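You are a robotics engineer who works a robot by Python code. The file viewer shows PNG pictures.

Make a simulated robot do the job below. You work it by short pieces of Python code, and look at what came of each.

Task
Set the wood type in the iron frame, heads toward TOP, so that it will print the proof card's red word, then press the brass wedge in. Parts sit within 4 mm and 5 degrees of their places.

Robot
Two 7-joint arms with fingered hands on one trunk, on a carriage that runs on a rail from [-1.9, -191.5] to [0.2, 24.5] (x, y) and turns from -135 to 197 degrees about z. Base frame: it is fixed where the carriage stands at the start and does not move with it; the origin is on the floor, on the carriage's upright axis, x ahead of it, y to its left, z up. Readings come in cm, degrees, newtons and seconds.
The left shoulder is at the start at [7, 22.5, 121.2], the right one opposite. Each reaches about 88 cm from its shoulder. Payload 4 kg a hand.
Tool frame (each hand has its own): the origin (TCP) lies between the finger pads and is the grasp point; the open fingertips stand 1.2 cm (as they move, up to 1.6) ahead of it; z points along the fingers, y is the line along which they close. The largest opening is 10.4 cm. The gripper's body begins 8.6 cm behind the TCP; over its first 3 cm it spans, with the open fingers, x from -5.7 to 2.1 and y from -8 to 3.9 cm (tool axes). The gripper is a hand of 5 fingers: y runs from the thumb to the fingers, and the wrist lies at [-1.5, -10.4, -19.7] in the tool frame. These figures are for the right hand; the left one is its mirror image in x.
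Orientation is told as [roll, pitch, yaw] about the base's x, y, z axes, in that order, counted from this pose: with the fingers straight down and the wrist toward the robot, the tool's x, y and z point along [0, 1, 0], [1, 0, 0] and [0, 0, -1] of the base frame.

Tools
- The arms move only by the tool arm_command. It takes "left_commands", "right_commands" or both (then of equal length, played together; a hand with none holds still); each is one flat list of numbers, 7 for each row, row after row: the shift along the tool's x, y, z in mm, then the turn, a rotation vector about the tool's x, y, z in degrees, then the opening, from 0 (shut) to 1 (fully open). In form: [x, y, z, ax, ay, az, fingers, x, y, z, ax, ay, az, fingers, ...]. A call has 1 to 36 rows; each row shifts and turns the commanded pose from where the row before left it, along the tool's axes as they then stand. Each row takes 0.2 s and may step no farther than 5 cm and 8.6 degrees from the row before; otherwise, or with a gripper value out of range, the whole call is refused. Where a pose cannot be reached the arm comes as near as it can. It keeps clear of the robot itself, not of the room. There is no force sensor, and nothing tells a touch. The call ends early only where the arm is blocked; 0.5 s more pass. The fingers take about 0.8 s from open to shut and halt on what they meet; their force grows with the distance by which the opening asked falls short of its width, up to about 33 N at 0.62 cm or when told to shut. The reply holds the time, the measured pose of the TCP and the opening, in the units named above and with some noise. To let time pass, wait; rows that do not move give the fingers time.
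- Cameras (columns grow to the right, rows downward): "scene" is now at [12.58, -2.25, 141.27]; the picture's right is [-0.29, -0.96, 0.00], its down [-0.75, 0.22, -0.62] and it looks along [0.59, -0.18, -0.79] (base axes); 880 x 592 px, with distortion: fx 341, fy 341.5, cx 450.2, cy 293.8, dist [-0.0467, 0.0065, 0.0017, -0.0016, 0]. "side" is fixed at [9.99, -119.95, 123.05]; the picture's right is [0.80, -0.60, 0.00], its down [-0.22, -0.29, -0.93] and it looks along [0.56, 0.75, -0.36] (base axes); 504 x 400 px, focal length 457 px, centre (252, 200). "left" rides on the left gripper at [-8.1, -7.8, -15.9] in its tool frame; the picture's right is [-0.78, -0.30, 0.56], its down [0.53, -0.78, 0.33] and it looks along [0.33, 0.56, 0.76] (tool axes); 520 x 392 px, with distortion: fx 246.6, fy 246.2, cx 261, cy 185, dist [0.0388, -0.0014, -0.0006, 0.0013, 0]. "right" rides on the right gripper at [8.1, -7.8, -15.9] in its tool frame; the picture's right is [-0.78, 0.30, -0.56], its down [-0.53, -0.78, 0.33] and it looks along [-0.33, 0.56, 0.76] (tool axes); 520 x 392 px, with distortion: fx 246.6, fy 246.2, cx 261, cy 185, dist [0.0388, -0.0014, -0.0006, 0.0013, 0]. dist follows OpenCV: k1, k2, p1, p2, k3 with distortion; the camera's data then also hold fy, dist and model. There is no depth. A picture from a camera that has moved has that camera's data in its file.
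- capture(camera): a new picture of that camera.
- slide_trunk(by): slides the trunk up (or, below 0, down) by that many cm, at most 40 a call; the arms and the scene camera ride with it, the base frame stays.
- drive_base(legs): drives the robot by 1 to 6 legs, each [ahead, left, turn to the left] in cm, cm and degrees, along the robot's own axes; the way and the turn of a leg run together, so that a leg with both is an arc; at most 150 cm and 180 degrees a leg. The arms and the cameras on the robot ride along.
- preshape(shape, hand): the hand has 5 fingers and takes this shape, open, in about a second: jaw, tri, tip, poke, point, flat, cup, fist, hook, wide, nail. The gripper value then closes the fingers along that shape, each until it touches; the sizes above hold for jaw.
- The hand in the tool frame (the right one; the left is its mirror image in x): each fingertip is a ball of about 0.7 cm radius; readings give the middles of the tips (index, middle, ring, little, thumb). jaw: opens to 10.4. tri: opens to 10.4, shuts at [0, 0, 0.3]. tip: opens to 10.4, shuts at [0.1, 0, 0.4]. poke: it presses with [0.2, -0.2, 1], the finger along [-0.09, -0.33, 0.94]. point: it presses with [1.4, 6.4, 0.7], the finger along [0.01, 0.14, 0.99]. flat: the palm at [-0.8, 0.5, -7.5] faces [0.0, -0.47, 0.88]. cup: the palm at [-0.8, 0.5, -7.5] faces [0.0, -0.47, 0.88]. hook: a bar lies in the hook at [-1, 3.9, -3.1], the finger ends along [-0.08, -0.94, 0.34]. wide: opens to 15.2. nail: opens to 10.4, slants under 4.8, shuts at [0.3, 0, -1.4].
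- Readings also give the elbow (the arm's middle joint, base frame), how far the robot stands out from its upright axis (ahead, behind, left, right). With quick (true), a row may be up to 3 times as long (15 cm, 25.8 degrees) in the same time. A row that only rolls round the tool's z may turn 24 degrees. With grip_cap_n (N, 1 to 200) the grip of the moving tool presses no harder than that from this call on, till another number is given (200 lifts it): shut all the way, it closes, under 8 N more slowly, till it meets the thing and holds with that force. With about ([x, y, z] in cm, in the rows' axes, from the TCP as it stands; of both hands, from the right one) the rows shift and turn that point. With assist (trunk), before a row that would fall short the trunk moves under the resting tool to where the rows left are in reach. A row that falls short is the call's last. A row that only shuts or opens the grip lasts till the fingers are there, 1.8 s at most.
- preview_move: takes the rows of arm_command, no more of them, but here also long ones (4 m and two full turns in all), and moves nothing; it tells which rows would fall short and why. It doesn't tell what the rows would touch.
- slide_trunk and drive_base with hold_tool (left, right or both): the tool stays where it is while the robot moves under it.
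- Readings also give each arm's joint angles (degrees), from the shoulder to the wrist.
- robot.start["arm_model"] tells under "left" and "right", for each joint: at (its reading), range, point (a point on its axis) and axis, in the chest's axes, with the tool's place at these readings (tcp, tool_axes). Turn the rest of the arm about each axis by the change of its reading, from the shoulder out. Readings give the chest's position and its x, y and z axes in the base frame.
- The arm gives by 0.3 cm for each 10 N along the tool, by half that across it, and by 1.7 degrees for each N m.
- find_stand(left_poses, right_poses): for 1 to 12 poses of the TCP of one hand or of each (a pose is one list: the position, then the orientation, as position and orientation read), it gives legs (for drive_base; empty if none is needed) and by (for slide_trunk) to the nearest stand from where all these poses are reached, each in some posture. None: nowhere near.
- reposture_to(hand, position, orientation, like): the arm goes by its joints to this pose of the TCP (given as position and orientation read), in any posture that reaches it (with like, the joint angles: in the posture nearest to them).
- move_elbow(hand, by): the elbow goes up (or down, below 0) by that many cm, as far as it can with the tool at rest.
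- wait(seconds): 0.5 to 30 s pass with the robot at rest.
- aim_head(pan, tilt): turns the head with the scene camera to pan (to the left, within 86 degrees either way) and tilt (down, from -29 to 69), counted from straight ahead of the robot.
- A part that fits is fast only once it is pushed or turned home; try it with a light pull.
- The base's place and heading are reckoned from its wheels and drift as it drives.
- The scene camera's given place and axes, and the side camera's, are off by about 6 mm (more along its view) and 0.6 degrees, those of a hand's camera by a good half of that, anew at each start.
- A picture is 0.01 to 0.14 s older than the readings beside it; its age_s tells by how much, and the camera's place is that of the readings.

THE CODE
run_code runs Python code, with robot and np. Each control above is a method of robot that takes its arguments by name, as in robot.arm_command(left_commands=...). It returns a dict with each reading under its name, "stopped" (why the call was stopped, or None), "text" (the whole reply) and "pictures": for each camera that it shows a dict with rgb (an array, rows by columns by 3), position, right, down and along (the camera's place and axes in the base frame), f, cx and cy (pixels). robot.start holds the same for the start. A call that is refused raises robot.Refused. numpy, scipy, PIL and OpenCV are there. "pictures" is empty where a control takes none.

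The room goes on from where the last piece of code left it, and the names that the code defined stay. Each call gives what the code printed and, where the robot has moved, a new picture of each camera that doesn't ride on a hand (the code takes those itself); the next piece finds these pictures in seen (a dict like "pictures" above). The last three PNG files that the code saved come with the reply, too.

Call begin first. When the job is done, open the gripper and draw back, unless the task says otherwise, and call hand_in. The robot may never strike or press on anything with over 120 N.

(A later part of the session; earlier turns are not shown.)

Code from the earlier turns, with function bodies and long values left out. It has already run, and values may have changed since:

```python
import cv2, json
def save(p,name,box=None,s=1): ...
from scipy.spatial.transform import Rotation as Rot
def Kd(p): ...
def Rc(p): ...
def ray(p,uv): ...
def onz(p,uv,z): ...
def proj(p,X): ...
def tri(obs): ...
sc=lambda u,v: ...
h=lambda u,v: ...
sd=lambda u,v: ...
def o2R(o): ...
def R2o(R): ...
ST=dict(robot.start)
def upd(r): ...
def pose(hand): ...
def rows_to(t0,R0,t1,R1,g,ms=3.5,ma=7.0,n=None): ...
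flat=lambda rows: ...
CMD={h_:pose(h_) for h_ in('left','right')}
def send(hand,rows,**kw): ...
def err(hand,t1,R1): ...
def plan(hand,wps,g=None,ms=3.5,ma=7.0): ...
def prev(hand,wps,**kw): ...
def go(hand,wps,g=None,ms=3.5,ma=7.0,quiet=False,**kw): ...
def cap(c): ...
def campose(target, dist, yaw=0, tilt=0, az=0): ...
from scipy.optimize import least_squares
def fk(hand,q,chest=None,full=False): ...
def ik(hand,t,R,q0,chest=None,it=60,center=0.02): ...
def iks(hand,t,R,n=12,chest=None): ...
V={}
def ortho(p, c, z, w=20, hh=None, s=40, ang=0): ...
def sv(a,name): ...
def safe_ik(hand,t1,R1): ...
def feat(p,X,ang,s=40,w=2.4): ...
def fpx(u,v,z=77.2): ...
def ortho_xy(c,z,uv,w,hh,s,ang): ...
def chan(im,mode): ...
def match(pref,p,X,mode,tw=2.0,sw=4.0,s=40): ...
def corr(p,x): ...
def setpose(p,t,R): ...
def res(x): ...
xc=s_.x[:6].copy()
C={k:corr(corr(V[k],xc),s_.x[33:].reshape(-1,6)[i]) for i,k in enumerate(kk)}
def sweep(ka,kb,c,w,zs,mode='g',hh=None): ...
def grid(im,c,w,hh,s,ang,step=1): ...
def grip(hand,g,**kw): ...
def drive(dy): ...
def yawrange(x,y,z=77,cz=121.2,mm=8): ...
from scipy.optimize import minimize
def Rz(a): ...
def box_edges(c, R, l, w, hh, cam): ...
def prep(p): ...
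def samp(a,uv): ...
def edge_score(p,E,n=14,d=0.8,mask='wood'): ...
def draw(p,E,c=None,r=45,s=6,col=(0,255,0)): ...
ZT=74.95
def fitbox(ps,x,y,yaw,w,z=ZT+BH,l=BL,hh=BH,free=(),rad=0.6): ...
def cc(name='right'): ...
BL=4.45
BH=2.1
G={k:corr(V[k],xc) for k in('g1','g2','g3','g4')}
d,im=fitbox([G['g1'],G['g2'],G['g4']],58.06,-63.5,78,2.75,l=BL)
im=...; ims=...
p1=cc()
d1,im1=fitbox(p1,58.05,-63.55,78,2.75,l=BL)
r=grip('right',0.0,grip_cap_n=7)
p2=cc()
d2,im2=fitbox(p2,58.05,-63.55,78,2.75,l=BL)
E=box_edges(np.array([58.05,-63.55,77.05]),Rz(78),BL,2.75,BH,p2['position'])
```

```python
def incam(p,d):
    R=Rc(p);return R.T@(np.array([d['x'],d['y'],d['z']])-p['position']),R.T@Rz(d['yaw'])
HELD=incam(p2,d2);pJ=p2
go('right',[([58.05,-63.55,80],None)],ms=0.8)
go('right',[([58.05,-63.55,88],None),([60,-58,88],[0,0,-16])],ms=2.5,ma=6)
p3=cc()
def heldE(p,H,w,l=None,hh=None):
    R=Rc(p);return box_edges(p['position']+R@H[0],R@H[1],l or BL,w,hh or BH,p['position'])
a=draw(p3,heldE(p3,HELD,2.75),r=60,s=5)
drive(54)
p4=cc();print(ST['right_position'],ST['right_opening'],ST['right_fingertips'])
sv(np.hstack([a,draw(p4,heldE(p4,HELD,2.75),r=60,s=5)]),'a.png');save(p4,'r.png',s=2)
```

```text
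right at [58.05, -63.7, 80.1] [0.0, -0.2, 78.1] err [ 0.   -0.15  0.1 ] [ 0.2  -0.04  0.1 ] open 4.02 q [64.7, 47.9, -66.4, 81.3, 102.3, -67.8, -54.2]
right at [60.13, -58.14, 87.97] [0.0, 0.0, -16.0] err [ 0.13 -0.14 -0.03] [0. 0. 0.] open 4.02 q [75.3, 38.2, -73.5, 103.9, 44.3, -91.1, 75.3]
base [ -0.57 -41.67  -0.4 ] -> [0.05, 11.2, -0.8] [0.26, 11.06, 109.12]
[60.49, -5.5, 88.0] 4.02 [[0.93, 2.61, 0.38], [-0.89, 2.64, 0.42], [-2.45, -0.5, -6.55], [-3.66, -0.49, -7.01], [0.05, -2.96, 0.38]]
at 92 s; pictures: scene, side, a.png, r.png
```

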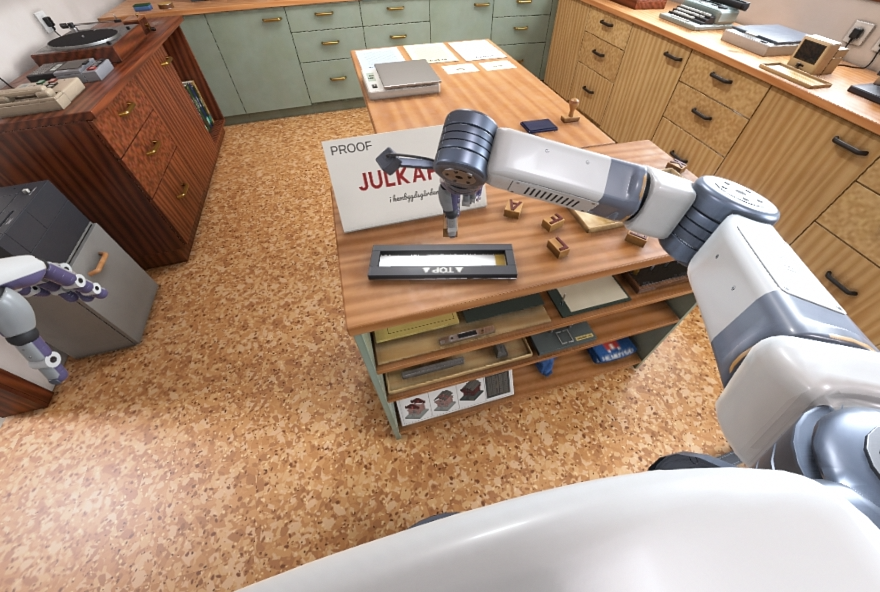

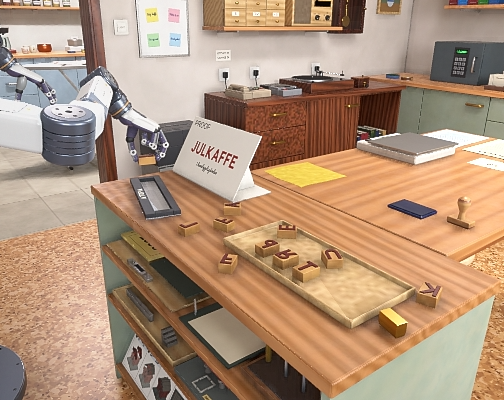

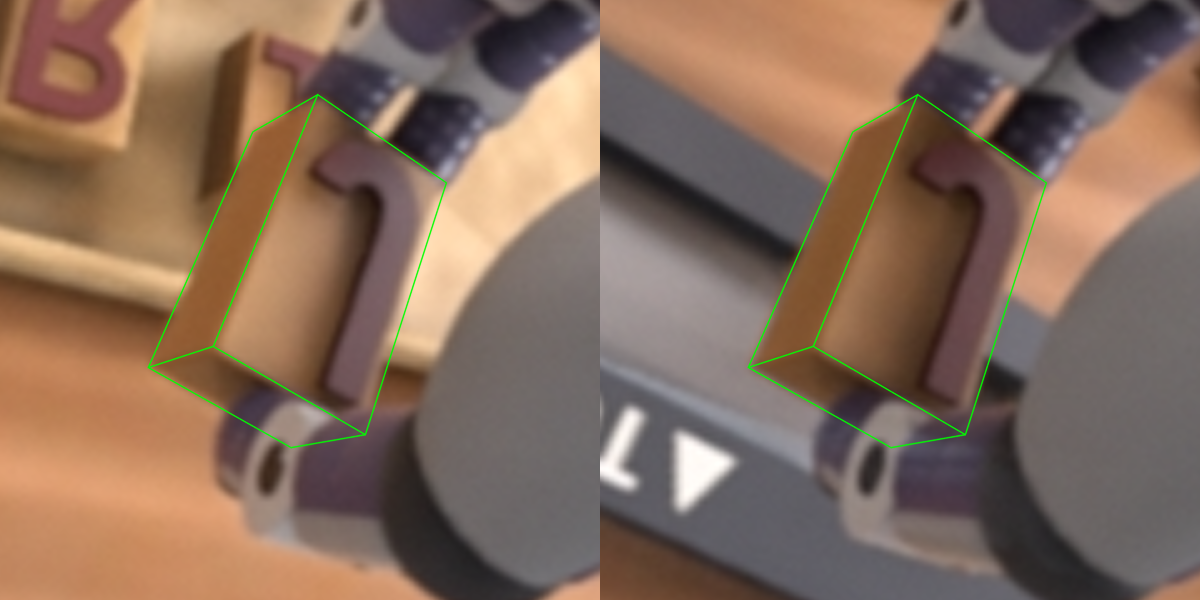

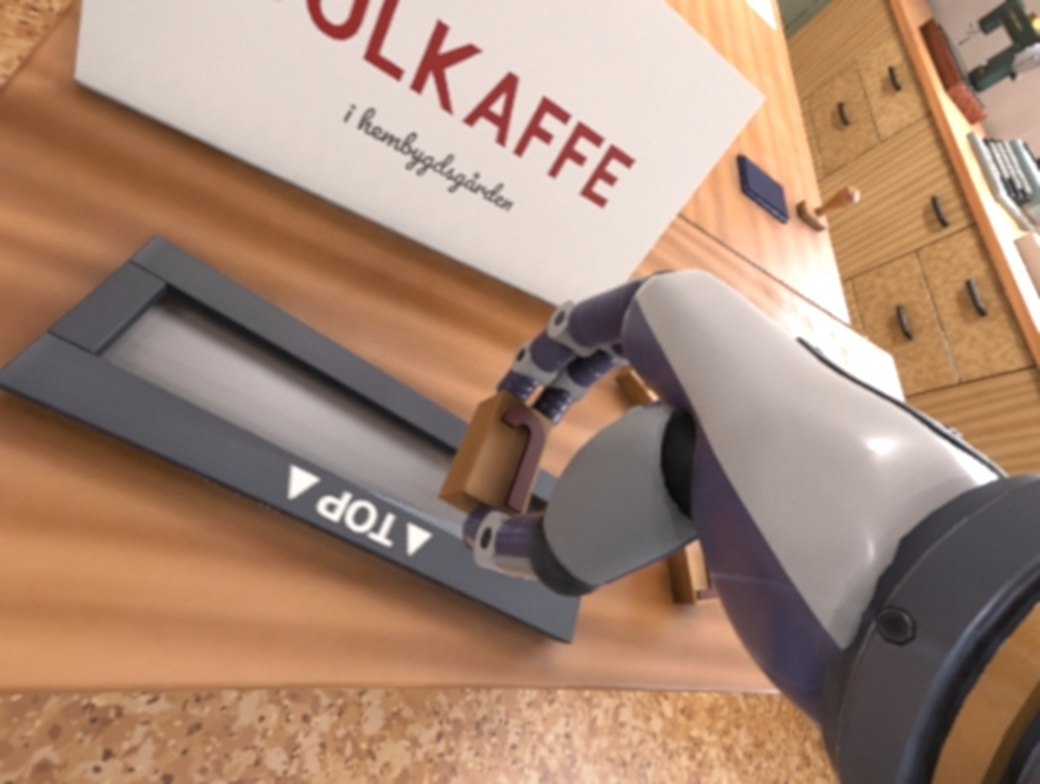

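```python
def fitheld(p,H,w,l=None,hh=None,prior=0.3):
    R=Rc(p);c0=p['position']+R@H[0];R0_=R@H[1]
    def mk(v): return c0+R0_@v[:3],R0_@Rot.from_rotvec(v[3:]*0.4).as_matrix()
    f=lambda v:-edge_score(p,box_edges(*mk(v),l or BL,w,hh or BH,p['position']))+prior*np.sum((v/0.2)**2)
    best=None
    for s0 in([0]*6,[0,0,0,.2,0,0],[0,0,0,-.2,0,0],[0,-.1,0,.2,0,0],[0,.1,0,-.2,0,0]):
        s0=np.array(s0,float)
        r=minimize(f,s0,method='Nelder-Mead',options=dict(initial_simplex=s0+np.vstack([np.zeros(6),0.08*np.eye(6)]),xatol=0.003,fatol=0.003,maxfev=900))
        if best is None or r.fun<best.fun: best=r
    c,Rb=mk(best.x)
    return (R.T@(c-p['position']),R.T@Rb),np.r_[best.x[:3],np.degrees(best.x[3:]*0.4)]
ims=[]
for p in(p2,p3,p4):
    H,v=fitheld(p,HELD,2.75);print(v);ims.append(draw(p,heldE(p,H,2.75),r=45,s=5))
sv(np.hstack(ims),'a.png')
# frame model: u toward foot side (far), v toward left; origin channel centre on top plane
def fr_pts(fp,U):  # fp=(x,y,z,yaw)
    return np.array(fp[:3])+np.array(U,float)@Rz(fp[3]).T
fp0=[61.75,-4.9,76.6,-15.8]
ims=[]
for k in('f1','f2','f3','f4'):
    ims.append(ortho(C[k],fp0[:2],76.6,33,10,40,fp0[3]))
sv(np.vstack(ims),'b.png')
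for k,im in zip(('f1','f2','f3','f4'),ims):
    g=np.log(im.astype('f4')+15)
    for c0,c1 in((200,400),(800,950)):
        pr=g[:,c0:c1].mean(1);gr=np.linalg.norm(np.gradient(pr,axis=0),axis=1)
        pk=[i for i in range(3,397) if gr[i]==gr[max(0,i-4):i+5].max() and gr[i]>0.008]
        print(k,c0,[(round((200-i)/40,2),round(float(np.gradient(pr.mean(1))[i]),3)) for i in pk])
    pr=g[150:250].mean(0);gr=np.linalg.norm(np.gradient(pr,axis=0),axis=1)
    pk=[i for i in range(3,1317) if gr[i]==gr[max(0,i-4):i+5].max() and gr[i]>0.008 and (i<250 or i>1050)]
    print(k,'v',[(round((660-i)/40,2),round(float(np.gradient(pr.mean(1))[i]),3)) for i in pk])
```

```text
[ 0.02  0.01 -0.02 -1.55 -1.11  0.64]
[ 0.02  0.04 -0.02  2.69 -1.6   1.08]
[ 0.04 -0.03 -0.11 -3.21  1.49  2.06]
f1 200 [(3.1, -0.055), (2.58, 0.025), (2.17, 0.013), (1.52, 0.008), (-0.03, -0.006), (-1.07, -0.023), (-1.55, 0.014), (-4.08, -0.012), (-4.55, 0.011), (-4.9, 0.008)]
f1 800 [(3.12, -0.039), (2.58, 0.023), (2.05, 0.007), (1.45, 0.005), (1.07, 0.005), (0.82, -0.006), (0.47, 0.01), (-0.55, 0.019), (-1.12, -0.023), (-4.05, -0.014), (-4.2, 0.011), (-4.65, 0.008)]
f1 v [(16.32, -0.022), (14.5, -0.037), (14.1, -0.008), (13.8, 0.021), (13.15, 0.006), (12.62, 0.008), (-10.15, 0.014), (-10.47, -0.005), (-11.85, -0.018), (-12.3, 0.003), (-12.55, -0.014), (-12.82, 0.011), (-13.93, 0.005), (-14.2, -0.014), (-15.2, 0.022)]
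f2 200 [(3.15, -0.052), (2.95, 0.054), (2.6, 0.01), (2.27, 0.011), (1.73, 0.008), (-0.23, -0.005), (-1.15, -0.017), (-1.5, -0.027), (-1.73, 0.005), (-4.03, -0.013), (-4.8, 0.009)]
f2 800 [(3.05, -0.064), (2.73, 0.028), (2.5, 0.028), (2.0, 0.015), (0.17, -0.005), (-0.65, 0.022), (-1.12, -0.019), (-1.57, -0.02), (-4.1, -0.017), (-4.65, 0.01)]
f2 v [(14.9, 0.09), (14.18, -0.006), (13.93, -0.007), (13.5, -0.019), (13.3, 0.016), (13.03, 0.014), (12.8, 0.015), (12.55, 0.01), (12.35, 0.009), (11.45, 0.02), (-10.85, -0.015), (-11.85, -0.005), (-12.3, -0.008), (-12.8, -0.018), (-14.5, 0.012), (-14.72, -0.009), (-14.97, 0.022), (-15.65, -0.007), (-16.4, -0.014)]
f3 200 [(4.85, 0.011), (4.58, 0.011), (4.2, 0.01), (3.98, 0.01), (3.8, 0.01), (3.62, 0.01), (3.4, 0.01), (3.1, -0.051), (2.9, 0.059), (2.58, 0.023), (1.9, 0.018), (1.52, 0.006), (-0.45, -0.009), (-1.18, -0.008), (-1.5, -0.026), (-4.05, -0.012), (-4.55, 0.008), (-4.72, 0.007), (-4.85, 0.007)]
f3 800 [(3.05, -0.075), (2.83, 0.033), (2.52, 0.031), (1.68, 0.018), (-0.28, -0.009), (-0.7, 0.018), (-1.18, -0.019), (-1.57, -0.023), (-4.05, -0.018), (-4.55, 0.008), (-4.7, 0.008), (-4.9, 0.006)]
f3 v [(14.9, 0.022), (14.7, 0.022), (14.32, 0.016), (14.1, 0.015), (13.9, 0.015), (13.35, 0.033), (13.2, 0.033), (12.8, 0.036), (12.25, 0.008), (11.55, 0.012), (11.4, 0.012), (-9.85, 0.005), (-10.18, 0.009), (-10.68, -0.006), (-11.07, -0.006), (-11.47, -0.028), (-11.97, 0.021), (-12.28, -0.016), (-12.72, -0.06), (-12.97, 0.019), (-13.3, 0.022), (-13.75, 0.012), (-14.53, 0.026), (-15.7, 0.001), (-15.95, 0.003), (-16.25, 0.004)]
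f4 200 [(3.12, -0.088), (2.73, -0.007), (2.27, 0.041), (1.55, 0.036), (-1.12, -0.011), (-1.52, -0.044), (-2.62, -0.009), (-2.9, -0.009), (-3.02, -0.009), (-3.35, -0.01), (-3.75, -0.01), (-4.08, -0.068), (-4.45, 0.03), (-4.62, -0.02)]
f4 800 [(3.05, -0.082), (2.35, 0.042), (1.48, 0.028), (-1.07, -0.005), (-1.6, -0.054), (-4.15, -0.08), (-4.47, 0.037), (-4.7, -0.032)]
f4 v [(14.22, 0.021), (13.93, 0.036), (13.65, 0.033), (13.22, 0.035), (12.95, 0.033), (12.78, 0.033), (12.62, 0.033), (-10.28, -0.011), (-10.78, -0.008), (-11.0, -0.005), (-11.8, -0.01), (-12.3, -0.066), (-12.8, 0.073), (-14.53, 0.014), (-15.43, -0.007)]
at 92 s; pictures: a.png, b.png
```

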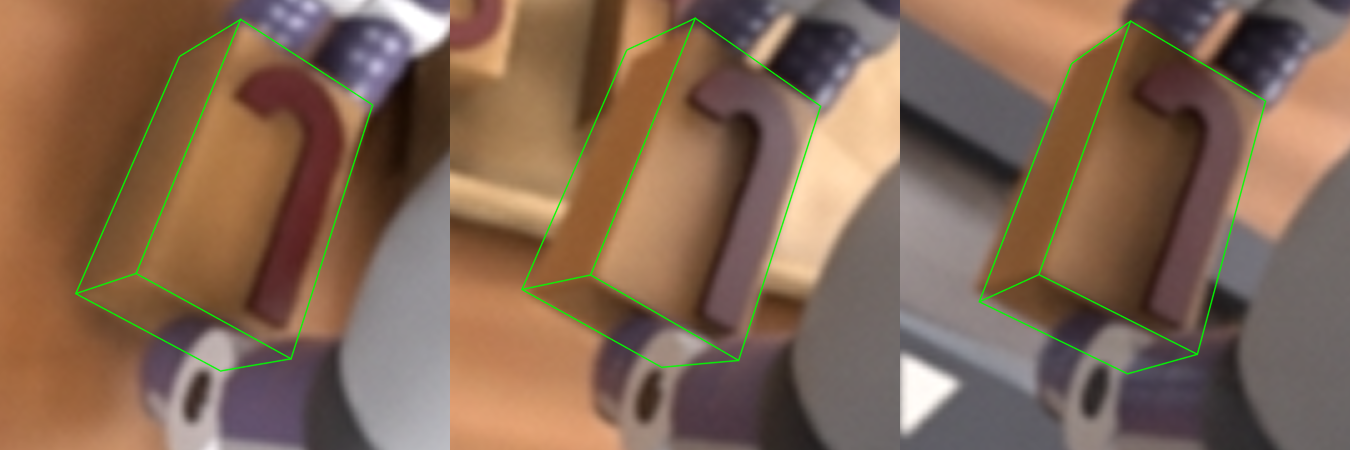

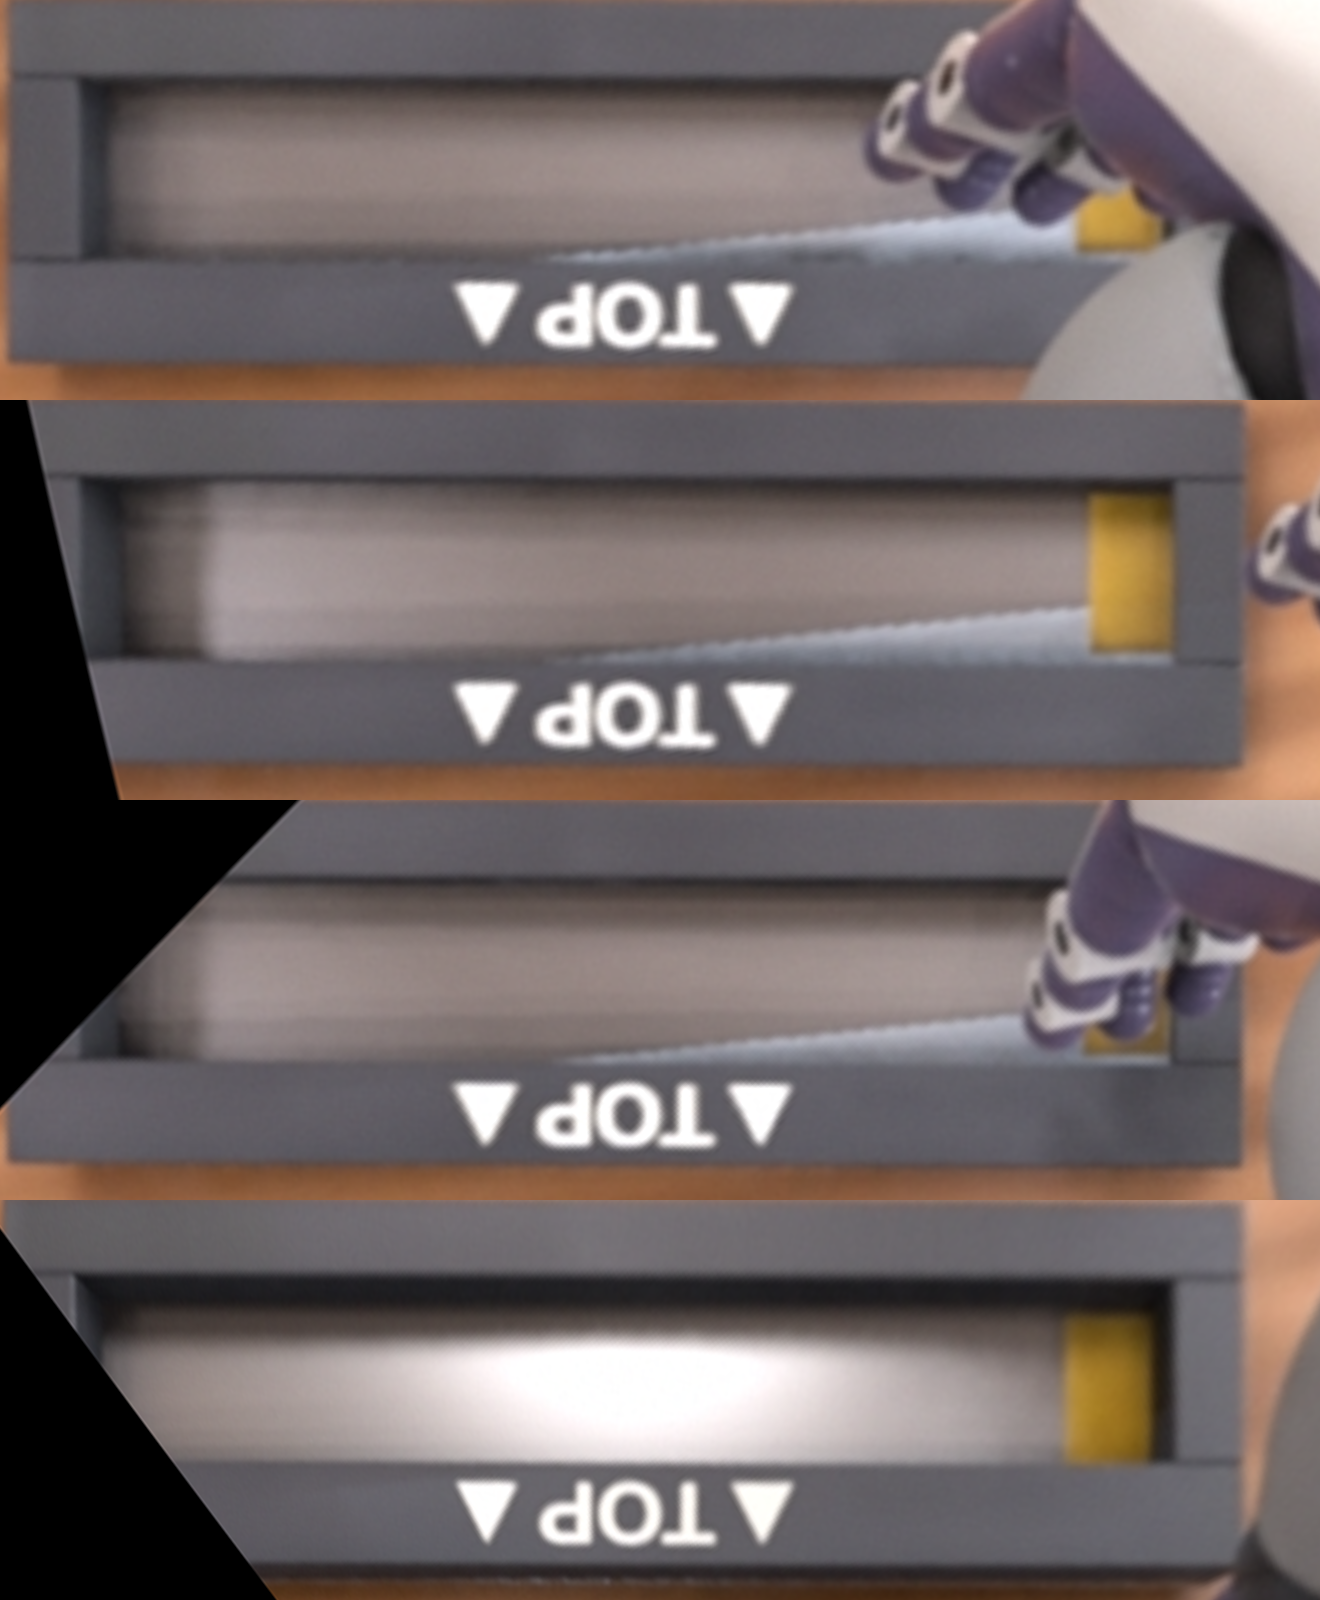

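```python
CW=4.62;CL=27.3;ZF=76.6
FP0=np.r_[fr_pts(fp0,[0.77,0.85,0]),-16.0]
uo_f,uo_n,vo=4.15,-4.84,15.43
FE=[((uo_f,-vo),(uo_f,vo),'o'),((uo_n,-vo),(uo_n,vo),'n'),((uo_n,vo),(uo_f,vo),'l'),((uo_n,-vo),(uo_f,-vo),'r'),
    ((CW/2,-CL/2),(CW/2,CL/2),'if'),((-CW/2,-CL/2),(-CW/2,CL/2),'in'),((-CW/2,CL/2),(CW/2,CL/2),'il'),((-CW/2,-CL/2),(CW/2,-CL/2),'ir')]
def frameE(fp): return [(fr_pts(fp,[*a,0]),fr_pts(fp,[*b,0])) for a,b,_ in FE]
TOPT=ortho(C['f2'],fr_pts(FP0,[-3.6,0,0])[:2],ZF,10,2.2,40,FP0[3]).astype('f4').mean(2)
def toptmpl(p,fp,rad=2.5):
    c=fr_pts(fp,[-3.6,0,0]);out=[]
    I=ortho(p,c[:2],fp[2],10+2*rad,2.2+2*rad,40,fp[3]).astype('f4').mean(2)
    m=cv2.matchTemplate(I,TOPT,cv2.TM_CCOEFF_NORMED);_,s,_,loc=cv2.minMaxLoc(m)
    return np.r_[fr_pts(fp,[(rad*40-loc[1])/40,(rad*40-loc[0])/40,0]),fp[3]],s
fp,s=toptmpl(p4,FP0);print(FP0,fp,s)
def fview(p,fp,v=0,w=33,hh=11,s=40,z=None,lines=True):
    c=fr_pts(fp,[0,v,0]);im=ortho(p,c[:2],fp[2] if z is None else z,w,hh,s,fp[3]).copy();H,W=im.shape[:2]
    if lines:
        for a,b,_ in FE:
            q=[(W/2-(x[1]-v)*s,H/2-x[0]*s) for x in(a,b)]
            L=np.hypot(q[0][0]-q[1][0],q[0][1]-q[1][1])
            for t in np.arange(0,1,12/L): 
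                x,y=int(round(q[0][0]+(q[1][0]-q[0][0])*t)),int(round(q[0][1]+(q[1][1]-q[0][1])*t))
                if 0<=x<W and 0<=y<H: cv2.circle(im,(x,y),1,(0,255,0),-1)
    return im
a=fview(p4,fp)
tg=fr_pts(fp,[0,8,0]);print(tg,prev('right',[([*fr_pts(fp,[0,12.3,0])[:2],77.5],[0,0,fp[3]])]))
go('right',[([tg[0],tg[1],81],[0,0,fp[3]])],ms=2.5);p5=cc()
sv(np.vstack([a,fview(p5,fp)]),'a.png');save(p5,'r.png',s=2)
sv(np.hstack([draw(p,heldE(p,HELD,2.75),c=(248,226),r=45,s=5) for p in(p2,p4,p5)]),'b.png')
```

```text
[ 62.72  -4.29  76.6  -16.  ] [ 62.78  -4.36  76.6  -16.  ] 0.9937988519668579
[64.99  3.33 76.6 ] every row is in reach
right fingertips at the last pose, as now bent (base frame): [[69.0, 7.5, 77.1], [68.6, 5.8, 77.1], [65.1, 5.1, 84.0], [64.8, 4.0, 84.5], [63.5, 8.2, 77.2]]
right at [64.89, 3.27, 81.14] [0.1, 0.1, -16.2] err [-0.1  -0.06  0.14] [ 0.12  0.07 -0.2 ] open 4.02 q [72.1, 21.8, -78.5, 86.4, 37.0, -85.6, 78.5]
at 94 s; pictures: scene, side, a.png, r.png, b.png
```

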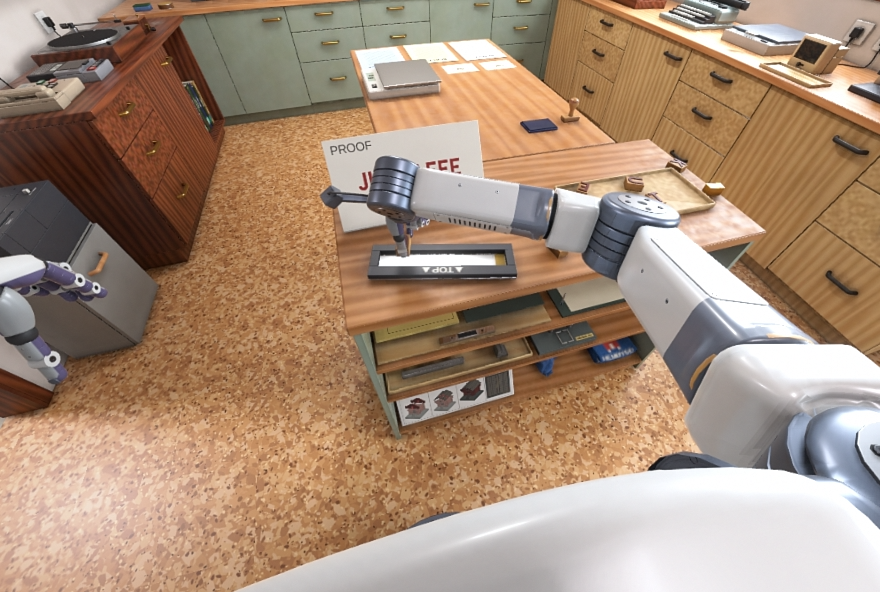

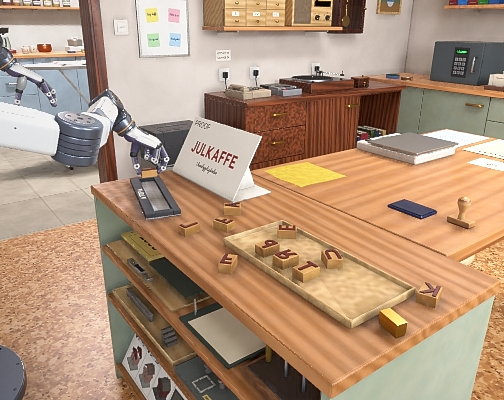

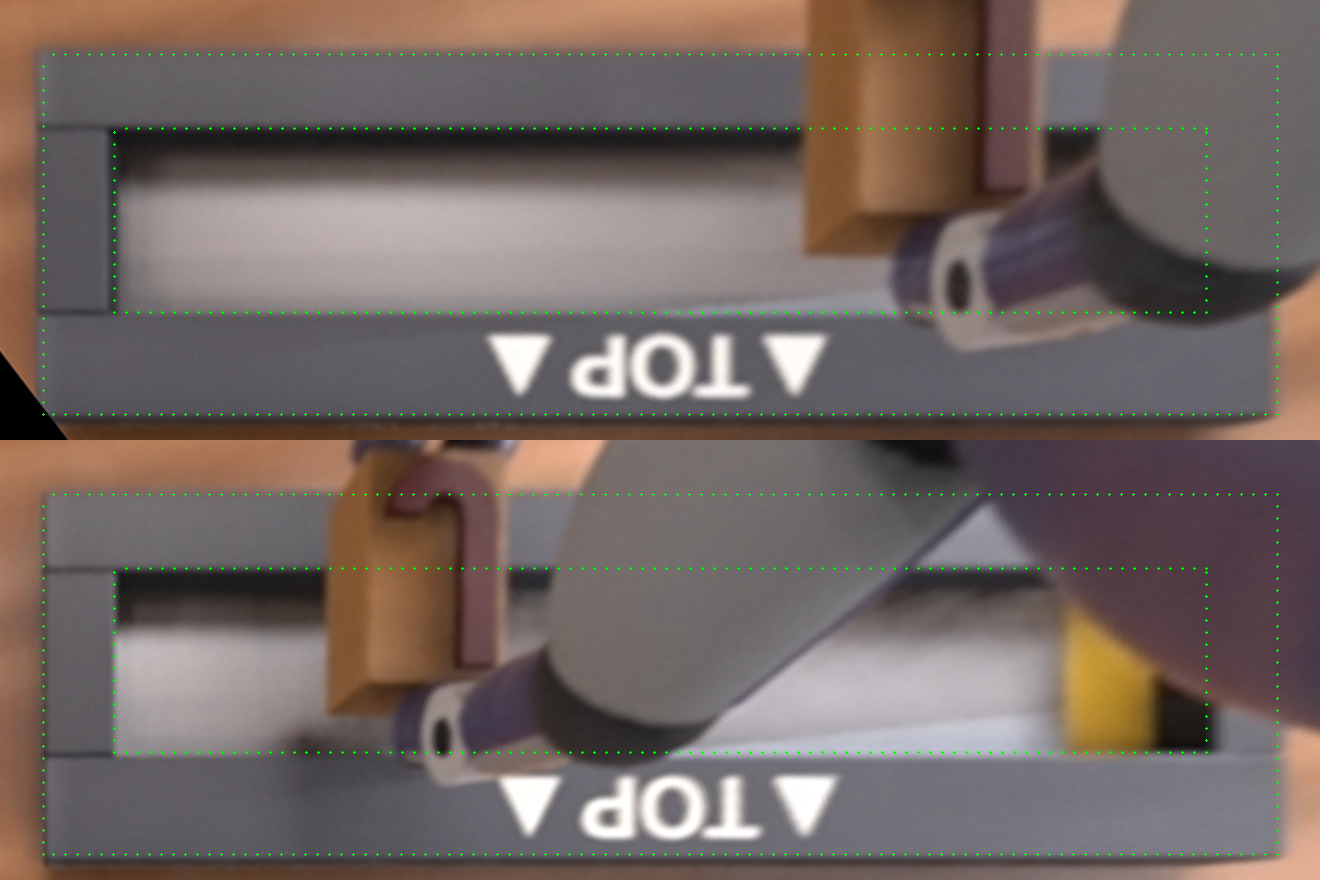

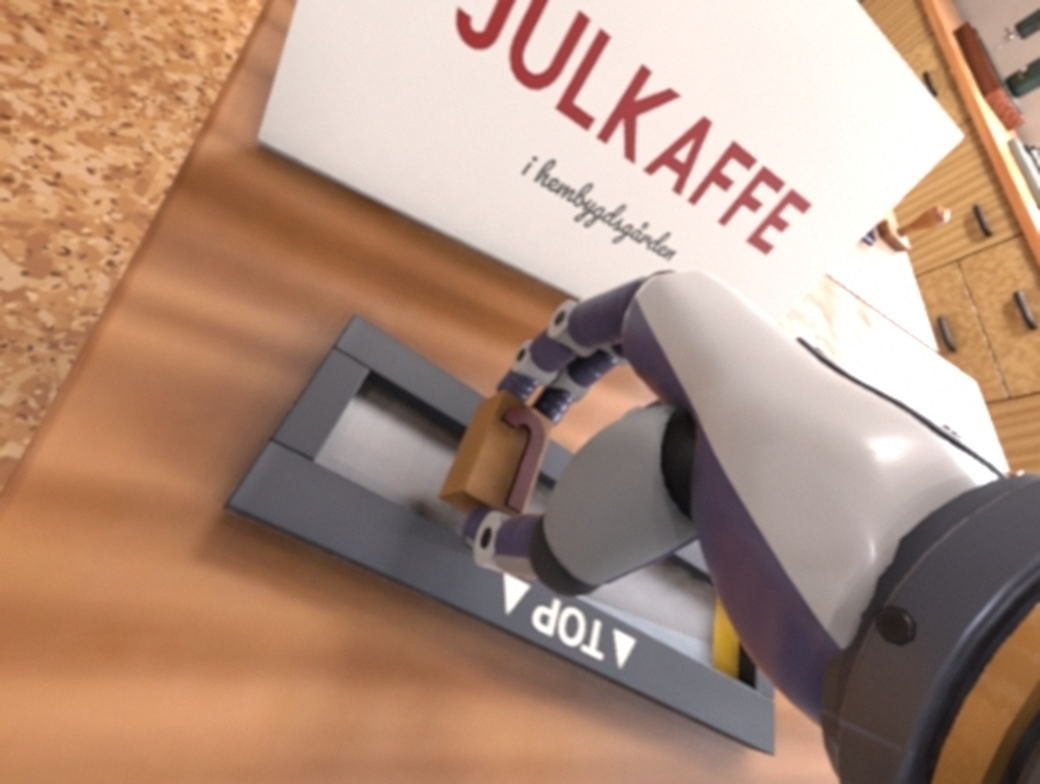

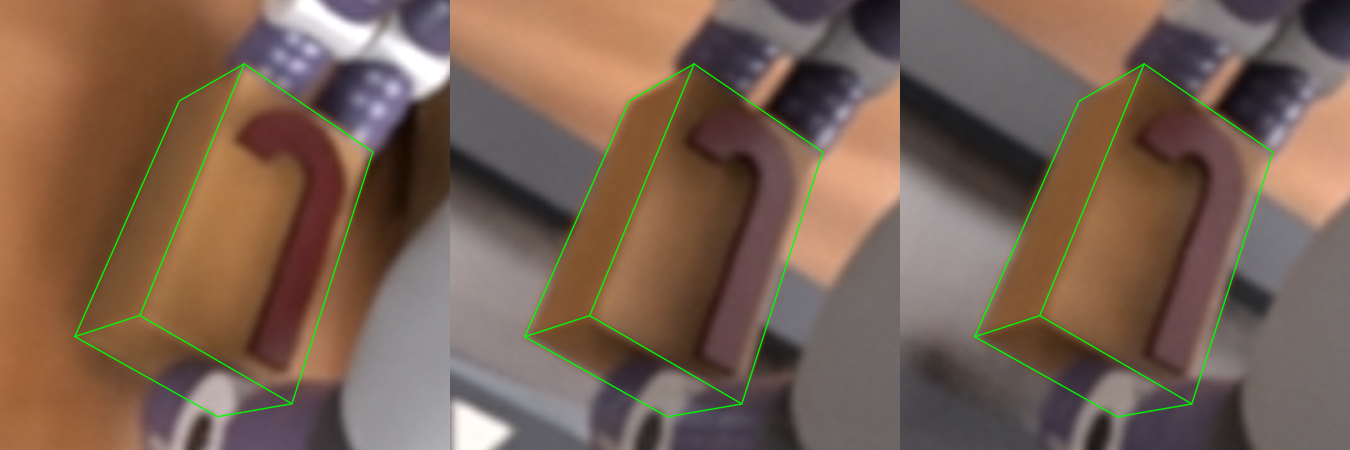

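```python
HM=np.zeros((392,520),'u1')
cv2.fillPoly(HM,[(np.array([(492,385),(512,335),(552,292),(640,262),(715,262),(810,335),(1000,462),(1040,465),(1040,784),(815,784),(810,715),(755,670),(710,600),(690,560),(590,605),(535,595),(470,580),(452,520)])/2).astype('i4')],1)
def occ(p,boxes):
    m=HM.copy() if p.get('hand','right')=='right' else np.zeros_like(HM)
    for E in boxes:
        uv=proj(p,np.array([x for e in E for x in e]))
        uv=np.clip(uv,-2000,2000)
        cv2.fillConvexPoly(m,cv2.convexHull(uv.astype('i4')),1)
    return cv2.dilate(m,np.ones((9,9)))
SET=[]  # (name,v,w) of blocks set in the frame
def setE(p,fp): return [box_edges(fr_pts(fp,[0,v,1.05]),Rz(fp[3]),BL+.1,w+.1,1.2,p['position']) for n,v,w in SET]
LAB=[(-3.6,3.43),(-3.6,0),(-3.6,-3.43)]
LABT=[ortho(C['f2'],fr_pts(FP0,[*x,0])[:2],ZF,2.2,2.0,40,FP0[3]).astype('f4').mean(2) for x in LAB]
def track(p,fp,boxes=(),show=False,pr=(.15,.15,.15,.25,.25,.25)):
    # returns camera corrected so that it sees the frame at fp
    prep(p);x=np.zeros(6);q=p
    for it,rng_ in enumerate((5,2.5,1.5)):
        m=occ(q,list(boxes)+setE(q,fp));obs=[];cam=Rz(fp[3]).T@(q['position']-fp[:3])
        for (a,b,nm),(A,B) in zip(FE,frameE(fp)):
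            if nm=='n' and cam[0]<uo_n+0.5: continue
            if nm=='l' and cam[1]>vo-0.5: continue
            if nm=='r' and cam[1]<-vo+0.5: continue
            if nm=='il' and abs(cam[1]-CL/2+1.5)<2.5: continue
            if nm=='ir' and abs(cam[1]+CL/2-1.5)<2.5: continue
            n=int(np.linalg.norm(B-A)/0.5);X=A+(B-A)*np.linspace(0.3/np.linalg.norm(B-A),1-0.3/np.linalg.norm(B-A),n)[:,None]
            uv=proj(q,X);d=proj(q,X+(B-A)*1e-3)-uv;d/=np.linalg.norm(d,axis=1,keepdims=True);nr=np.c_[-d[:,1],d[:,0]]
            for Xi,u,ni,di in zip(X,uv,nr,d):
                if not(6<u[0]<513 and 6<u[1]<385) or m[int(u[1]),int(u[0])]: continue
                if ((Xi-q['position'])@q['along'])<3: continue
                ss=np.arange(-rng_-1,rng_+1.01,0.1)
                prf=np.mean([samp(p['lg'],u+k*di+ss[:,None]*ni) for k in(-1.5,0,1.5)],0);prf=np.exp(prf/2)
                g=np.linalg.norm(prf[10:]-prf[:-10],axis=1);j=int(np.argmax(g))
                if 0<j<len(g)-1 and g[j]>0.25: obs.append((Xi,u+ss[j+5]*ni,ni,nm))
        lab=[]
        for xx,T in zip(LAB,LABT):
            c=fr_pts(fp,[*xx,0]);cs=proj(q,fr_pts(fp,[[xx[0]+i*.7,xx[1]+j*.8,0] for i in(-1,1) for j in(-1,1)]))
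            if (cs.min()<3)or cs[:,0].max()>516 or cs[:,1].max()>388 or any(m[int(v),int(u)] for u,v in cs): continue
            I=ortho(q,c[:2],fp[2],3.4,3.2,40,fp[3]).astype('f4').mean(2)
            _,s,_,loc=cv2.minMaxLoc(cv2.matchTemplate(I,T,cv2.TM_CCOEFF_NORMED))
            if s>0.85: lab.append((c,proj(q,fr_pts(fp,[xx[0]+(24-loc[1])/40,xx[1]+(24-loc[0])/40,0]))[0]))
        X=np.array([o[0] for o in obs]);U=np.array([o[1] for o in obs]);N=np.array([o[2] for o in obs])
        def res(x):
            qq=corr(p,x);r=[np.sum((proj(qq,X)-U)*N,1)/0.5]
            for c,u in lab: r.append((proj(qq,c)[0]-u)/0.2)
            return np.r_[np.concatenate(r),x/np.array(pr)]
        s=least_squares(res,x,loss='soft_l1');x=s.x;q=corr(p,x)
    if show:
        nm=np.array([o[3] for o in obs]);e=s.fun[:len(obs)]*.5
        print('track',x,{k:(int((nm==k).sum()),round(float(np.median(e[nm==k])),2)) for k in set(nm)},len(lab))
    return q
def rel(q,H,fp):
    R=Rc(q);c=q['position']+R@H[0];Rb=R@H[1];F_=Rz(fp[3])
    bot=c-Rb[:,2]*BH
    Rr=F_.T@Rb
    if Rr[0,0]<0: Rr=Rr@Rz(180)
    return F_.T@(bot-fp[:3]),np.degrees(Rot.from_matrix(Rr).as_rotvec())
for p in(p4,p5):
    q=track(p,fp,[heldE(p,HELD,2.75)],True);print(rel(p,HELD,fp),rel(q,HELD,fp))
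sv(fview(q,fp),'a.png')
# left camera as an observer along the channel
t,R=pose('left');pl=cap('left');LC_t=R.T@(pl['position']-t);LC_R=R.T@Rc(pl)
def lookL(cam,target,roll=0):
    z=np.array(target,float)-cam;z/=np.linalg.norm(z);x=np.cross(z,[0,0,1]);x/=np.linalg.norm(x);y=np.cross(z,x)
    Rt=np.array([x,y,z]).T@Rz(roll)@LC_R.T
    return np.array(cam)-Rt@LC_t,Rt
for roll in range(-180,180,30):
    t1,R1=lookL(fr_pts(fp,[0,36,16]),fr_pts(fp,[0,12,0]),roll)
    o=iks('left',t1,R1,8)
    print(roll,t1,R2o(R1),[(x[0].round().astype(int).tolist(),round(x[1])) for x in o[:2]])
```

```text
track [-0.23 -0.4   0.29 -0.75  0.22 -0.51] {np.str_('if'): (33, 0.51), np.str_('l'): (15, 0.12), np.str_('r'): (3, 0.44), np.str_('o'): (37, -0.41), np.str_('il'): (9, 0.02), np.str_('in'): (36, 0.09)} 3
(array([-1.76, -1.51,  9.51]), array([ 0.09,  0.32, -1.08])) (array([-1.57, -1.44,  9.3 ]), array([-0.59,  0.95, -1.18]))
track [-0.19 -0.23  0.41 -0.54  0.17 -0.25] {np.str_('if'): (9, 0.69), np.str_('r'): (5, 0.09), np.str_('o'): (13, -0.49), np.str_('il'): (9, 0.13), np.str_('in'): (33, 0.16)} 1
(array([-0.05,  7.96,  2.67]), array([-0.05,  0.26, -1.  ])) (array([0.14, 7.93, 2.33]), array([-0.49,  0.67, -1.17]))
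-180 [67.85 13.08 84.84] [ 60.57  72.86 170.  ] [([68, 28, -69, 67, -74, 62, -37], 51), ([75, 30, -82, 67, 117, -57, 140], 32)]
-150 [66.26 13.78 84.49] [-111.8    82.22  -19.12] [([60, 30, -63, 66, -68, 58, -76], 53), ([71, 33, -83, 66, 130, -50, 98], 34)]
-120 [65.21 14.8  83.46] [-102.77   57.47  -27.35] [([54, 23, -48, 53, -66, 69, -117], 46), ([66, 29, -79, 53, -37, 58, -126], 46)]
-90 [65.   15.84 82.04] [-92.93  33.51 -37.08] [([63, 7, -30, 14, 103, -89, 14], 12), ([63, 1, 26, 14, 47, -96, 12], 12)]
-60 [65.67 16.65 80.6 ] [-80.73  11.29 -49.23] []
-30 [67.05 16.99 79.53] [-64.34  -7.5  -65.59] []
0 [68.77 16.79 79.12] [-42.05 -19.82 -87.85] []
30 [70.37 16.08 79.47] [ -15.49  -21.98 -114.39] []
60 [71.42 15.07 80.5 ] [   8.92  -13.1  -138.78] []
90 [71.63 14.02 81.92] [  27.4     3.7  -157.23] []
120 [70.96 13.22 83.36] [  40.94   24.88 -170.72] [([82, 4, -81, 23, -64, 88, 4], 21), ([86, -18, 99, 23, -64, -98, 163], 5)]
150 [69.57 12.87 84.43] [ 51.49  48.33 178.81] [([88, 21, -103, 55, -46, 62, -17], 44), ([56, -11, 11, 55, 24, -109, 154], 6)]
at 94 s; pictures: a.png
```

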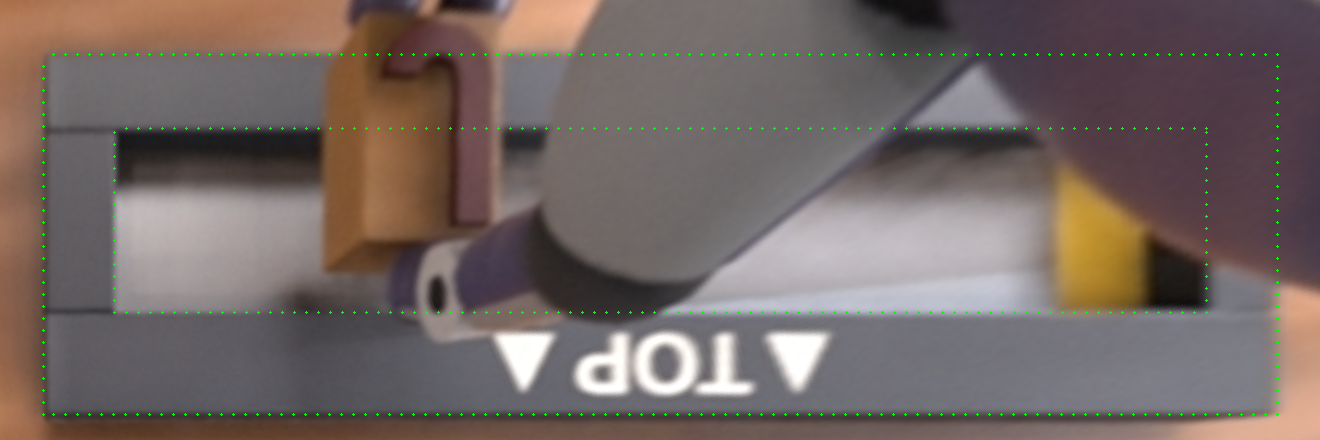

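```python
def handpts(t,R,mirror):
    P_=[[x,y,z] for x in(-5.8,2.4) for y,z in((-5.2,-1.2),(4.1,-1.2),(-7,-9),(4,-9),(-5,-5),(4,-5))]+[[8.1,-7.8,-15.9],[10,-7.8,-16],[8.1,-10,-17],[-1.5,-10.4,-19.7],[-1.5,-7,-14]]
    P_=np.array(P_,float)*[mirror,1,1];return t+P_@R.T
Rr=o2R([0,0,fp[3]])
RP=np.vstack([handpts(fr_pts(fp,[0,12.3,dz]),Rr,1) for dz in(1,8)])
def lookL2(cam,target,roll,px):
    z=np.array(target,float)-cam;z/=np.linalg.norm(z);x=np.cross(z,[0,0,1]);x/=np.linalg.norm(x);y=np.cross(z,x)
    d=np.array([(px[0]-261)/246,(px[1]-185)/246,1]);d/=np.linalg.norm(d);ax=np.cross(d,[0,0,1]);an=np.arcsin(np.linalg.norm(ax))
    Q=Rot.from_rotvec(ax/np.linalg.norm(ax)*an).as_matrix()
    Rt=np.array([x,y,z]).T@Rz(roll)@Q@LC_R.T
    return np.array(cam)-Rt@LC_t,Rt
cand=[]
for camv,camh in((34,14),(36,17)):
  for px in((400,100),(420,200),(330,70)):
    for roll in range(-180,180,20):
        t1,R1=lookL2(fr_pts(fp,[0,camv,camh]),fr_pts(fp,[0,8,0]),roll,px)
        LP=handpts(t1,R1,-1);dr=np.min(np.linalg.norm(LP[:,None]-RP[None],axis=2))
        dc=np.min(np.linalg.norm(np.maximum(0,np.maximum([77,-22,70]-LP,LP-[92,16,93])),axis=1))
        dt=np.min(np.linalg.norm(np.maximum(0,np.maximum([49,-90,0]-LP,LP-[96,18,77])),axis=1))
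        if dr>8 and dc>5 and dt>3:
            o=iks('left',t1,R1,5)
            if o: cand.append((camv,camh,px,roll,t1,R1,o));print(len(cand)-1,camv,camh,px,roll,t1,R2o(R1).round(),np.array([dr,dc,dt]),o[0][0].round(),round(o[0][1]),o[0][2].round())
print(ST['left_joint angles'])
```

```text
0 36 17 (400, 100) -100 [60.39 24.24 79.8 ] [-67.  59. -30.] [ 9.67 13.16  4.26] [  70.   19.  -70.   26.  -66.   97. -151.] 18 [38. 42. 99.]
1 36 17 (420, 200) -120 [62.95 22.76 78.53] [-45.  61.  11.] [ 9.77 11.88  4.77] [  71.   30.  -79.   52.  -66.   74. -120.] 41 [ 36.  49. 100.]
2 36 17 (420, 200) -100 [66.22 22.92 76.79] [-54.  45.  -6.] [11.8   8.53  3.97] [ 60.  19. -43.  38.  86. -81.  35.] 34 [36. 43. 94.]
[63.1, 87.5, -48.2, 130.2, 73.6, -74.9, 44.0]
at 94 s; pictures: none, as the robot has not moved
```

```python
def lin(im): return (im.astype('f4')/255)**2.2
for k in('f1','f2','f3','f4'):
    im=lin(ortho(C[k],FP0[:2],ZF,33,11,40,FP0[3]))
    out=[]
    for c0,c1 in((250,450),(800,900)):
        pr=im[:,c0:c1].mean(1);gr=np.linalg.norm(pr[4:]-pr[:-4],axis=1)
        for u0 in(4.15,2.31,-2.31,-4.84):
            i=int(220-u0*40)-2;j=i-7+np.argmax(gr[i-7:i+8]);out.append(round((220-j-2)/40,2))
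    pr=im[190:250].mean(0);gr=np.linalg.norm(pr[4:]-pr[:-4],axis=1)
    for v0 in(15.43,13.65,-13.65,-15.43):
        i=int(660-v0*40)-2;j=i-7+np.argmax(gr[i-7:i+8]);out.append(round((660-j-2)/40,2))
    seam=im[:,55:100].mean((1,2)) if k=='f1' else im[:,1220:1265].mean((1,2))
    print(k,np.array(out),'seams',[(220-(int(220-u0*40)-8+np.argmin(seam[int(220-u0*40)-8:int(220-u0*40)+9])))/40 for u0 in(2.31,-2.31)])
def inhand_shift(pa,pb):
    # image shift (px) of the held block's letter between two pictures
    out=[]
    f=lambda p:cv2.resize(chan(p['rgb'][185:270,210:290],'ink'),None,fx=10,fy=10,interpolation=cv2.INTER_CUBIC)
    A,B=f(pa),f(pb)
    for y0,y1,x0,x1 in((170,420,360,600),(460,680,330,560)):
        m=cv2.matchTemplate(B[y0-80:y1+80,x0-80:x1+80],A[y0:y1,x0:x1],cv2.TM_CCOEFF_NORMED);_,s,_,loc=cv2.minMaxLoc(m);out+=[(loc[0]-80)/10,(loc[1]-80)/10,round(s,2)]
    return out
print(inhand_shift(p2,p5),inhand_shift(p4,p5))
def fmove(du=0,dv=0,dz=0,dyaw=0,ms=1.0,**kw):
    t,R=CMD['right'];return go('right',[(t+Rz(fp[3])@np.array([du,dv,dz]),Rz(dyaw)@R)],ms=ms,**kw)
fmove(dz=-2.0,dyaw=1.0);p6=cc()
q=track(p6,fp,[heldE(p6,HELD,2.75)],True);print(rel(p6,HELD,fp),rel(q,HELD,fp),inhand_shift(p5,p6))
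sv(np.vstack([fview(x,fp,v=8,w=16,hh=11,s=60) for x in(p6,q)]),'a.png')
```

```text
f1 [  4.28   2.35  -2.38  -4.97   4.3    2.38  -2.12  -4.8   15.5   13.68 -13.48 -15.45] seams [np.float64(2.275), np.float64(-2.3)]
f2 [  4.28   2.38  -2.28  -4.97   4.3    2.38  -2.3   -4.8   15.62  13.68 -13.62 -15.55] seams [np.float64(2.325), np.float64(-2.275)]
f3 [  4.28   2.35  -2.3   -4.97   4.28   2.35  -2.3   -4.92  15.62  13.82 -13.5  -15.42] seams [np.float64(2.15), np.float64(-2.3)]
f4 [  4.32   2.42  -2.3   -4.82   4.32   2.4   -2.3   -4.82  15.62  13.6  -13.75 -15.42] seams [np.float64(2.35), np.float64(-2.275)]
[0.0, 0.2, 0.95, -0.2, -0.3, 0.97] [0.0, -0.1, 0.99, 2.1, -6.5, 0.99]
right at [65.12, 3.31, 79.16] [0.1, 0.0, -15.1] err [ 0.13 -0.02  0.16] [ 0.1  -0.03 -0.1 ] open 4.02 q [70.3, 21.7, -79.1, 85.2, 35.6, -83.0, 77.8]
track [-0.04 -0.13  0.49 -0.33 -0.   -0.2 ] {np.str_('if'): (7, 0.87), np.str_('il'): (9, 0.12), np.str_('o'): (12, -0.43), np.str_('in'): (31, 0.1)} 1
(array([0.04, 8.15, 0.65]), array([-0.04,  0.38,  0.11])) (array([0.3 , 8.02, 0.28]), array([-0.26,  0.7 ,  0.08])) [0.0, 0.1, 0.99, 0.1, -0.3, 1.0]
at 95 s; pictures: scene, side, a.png
```

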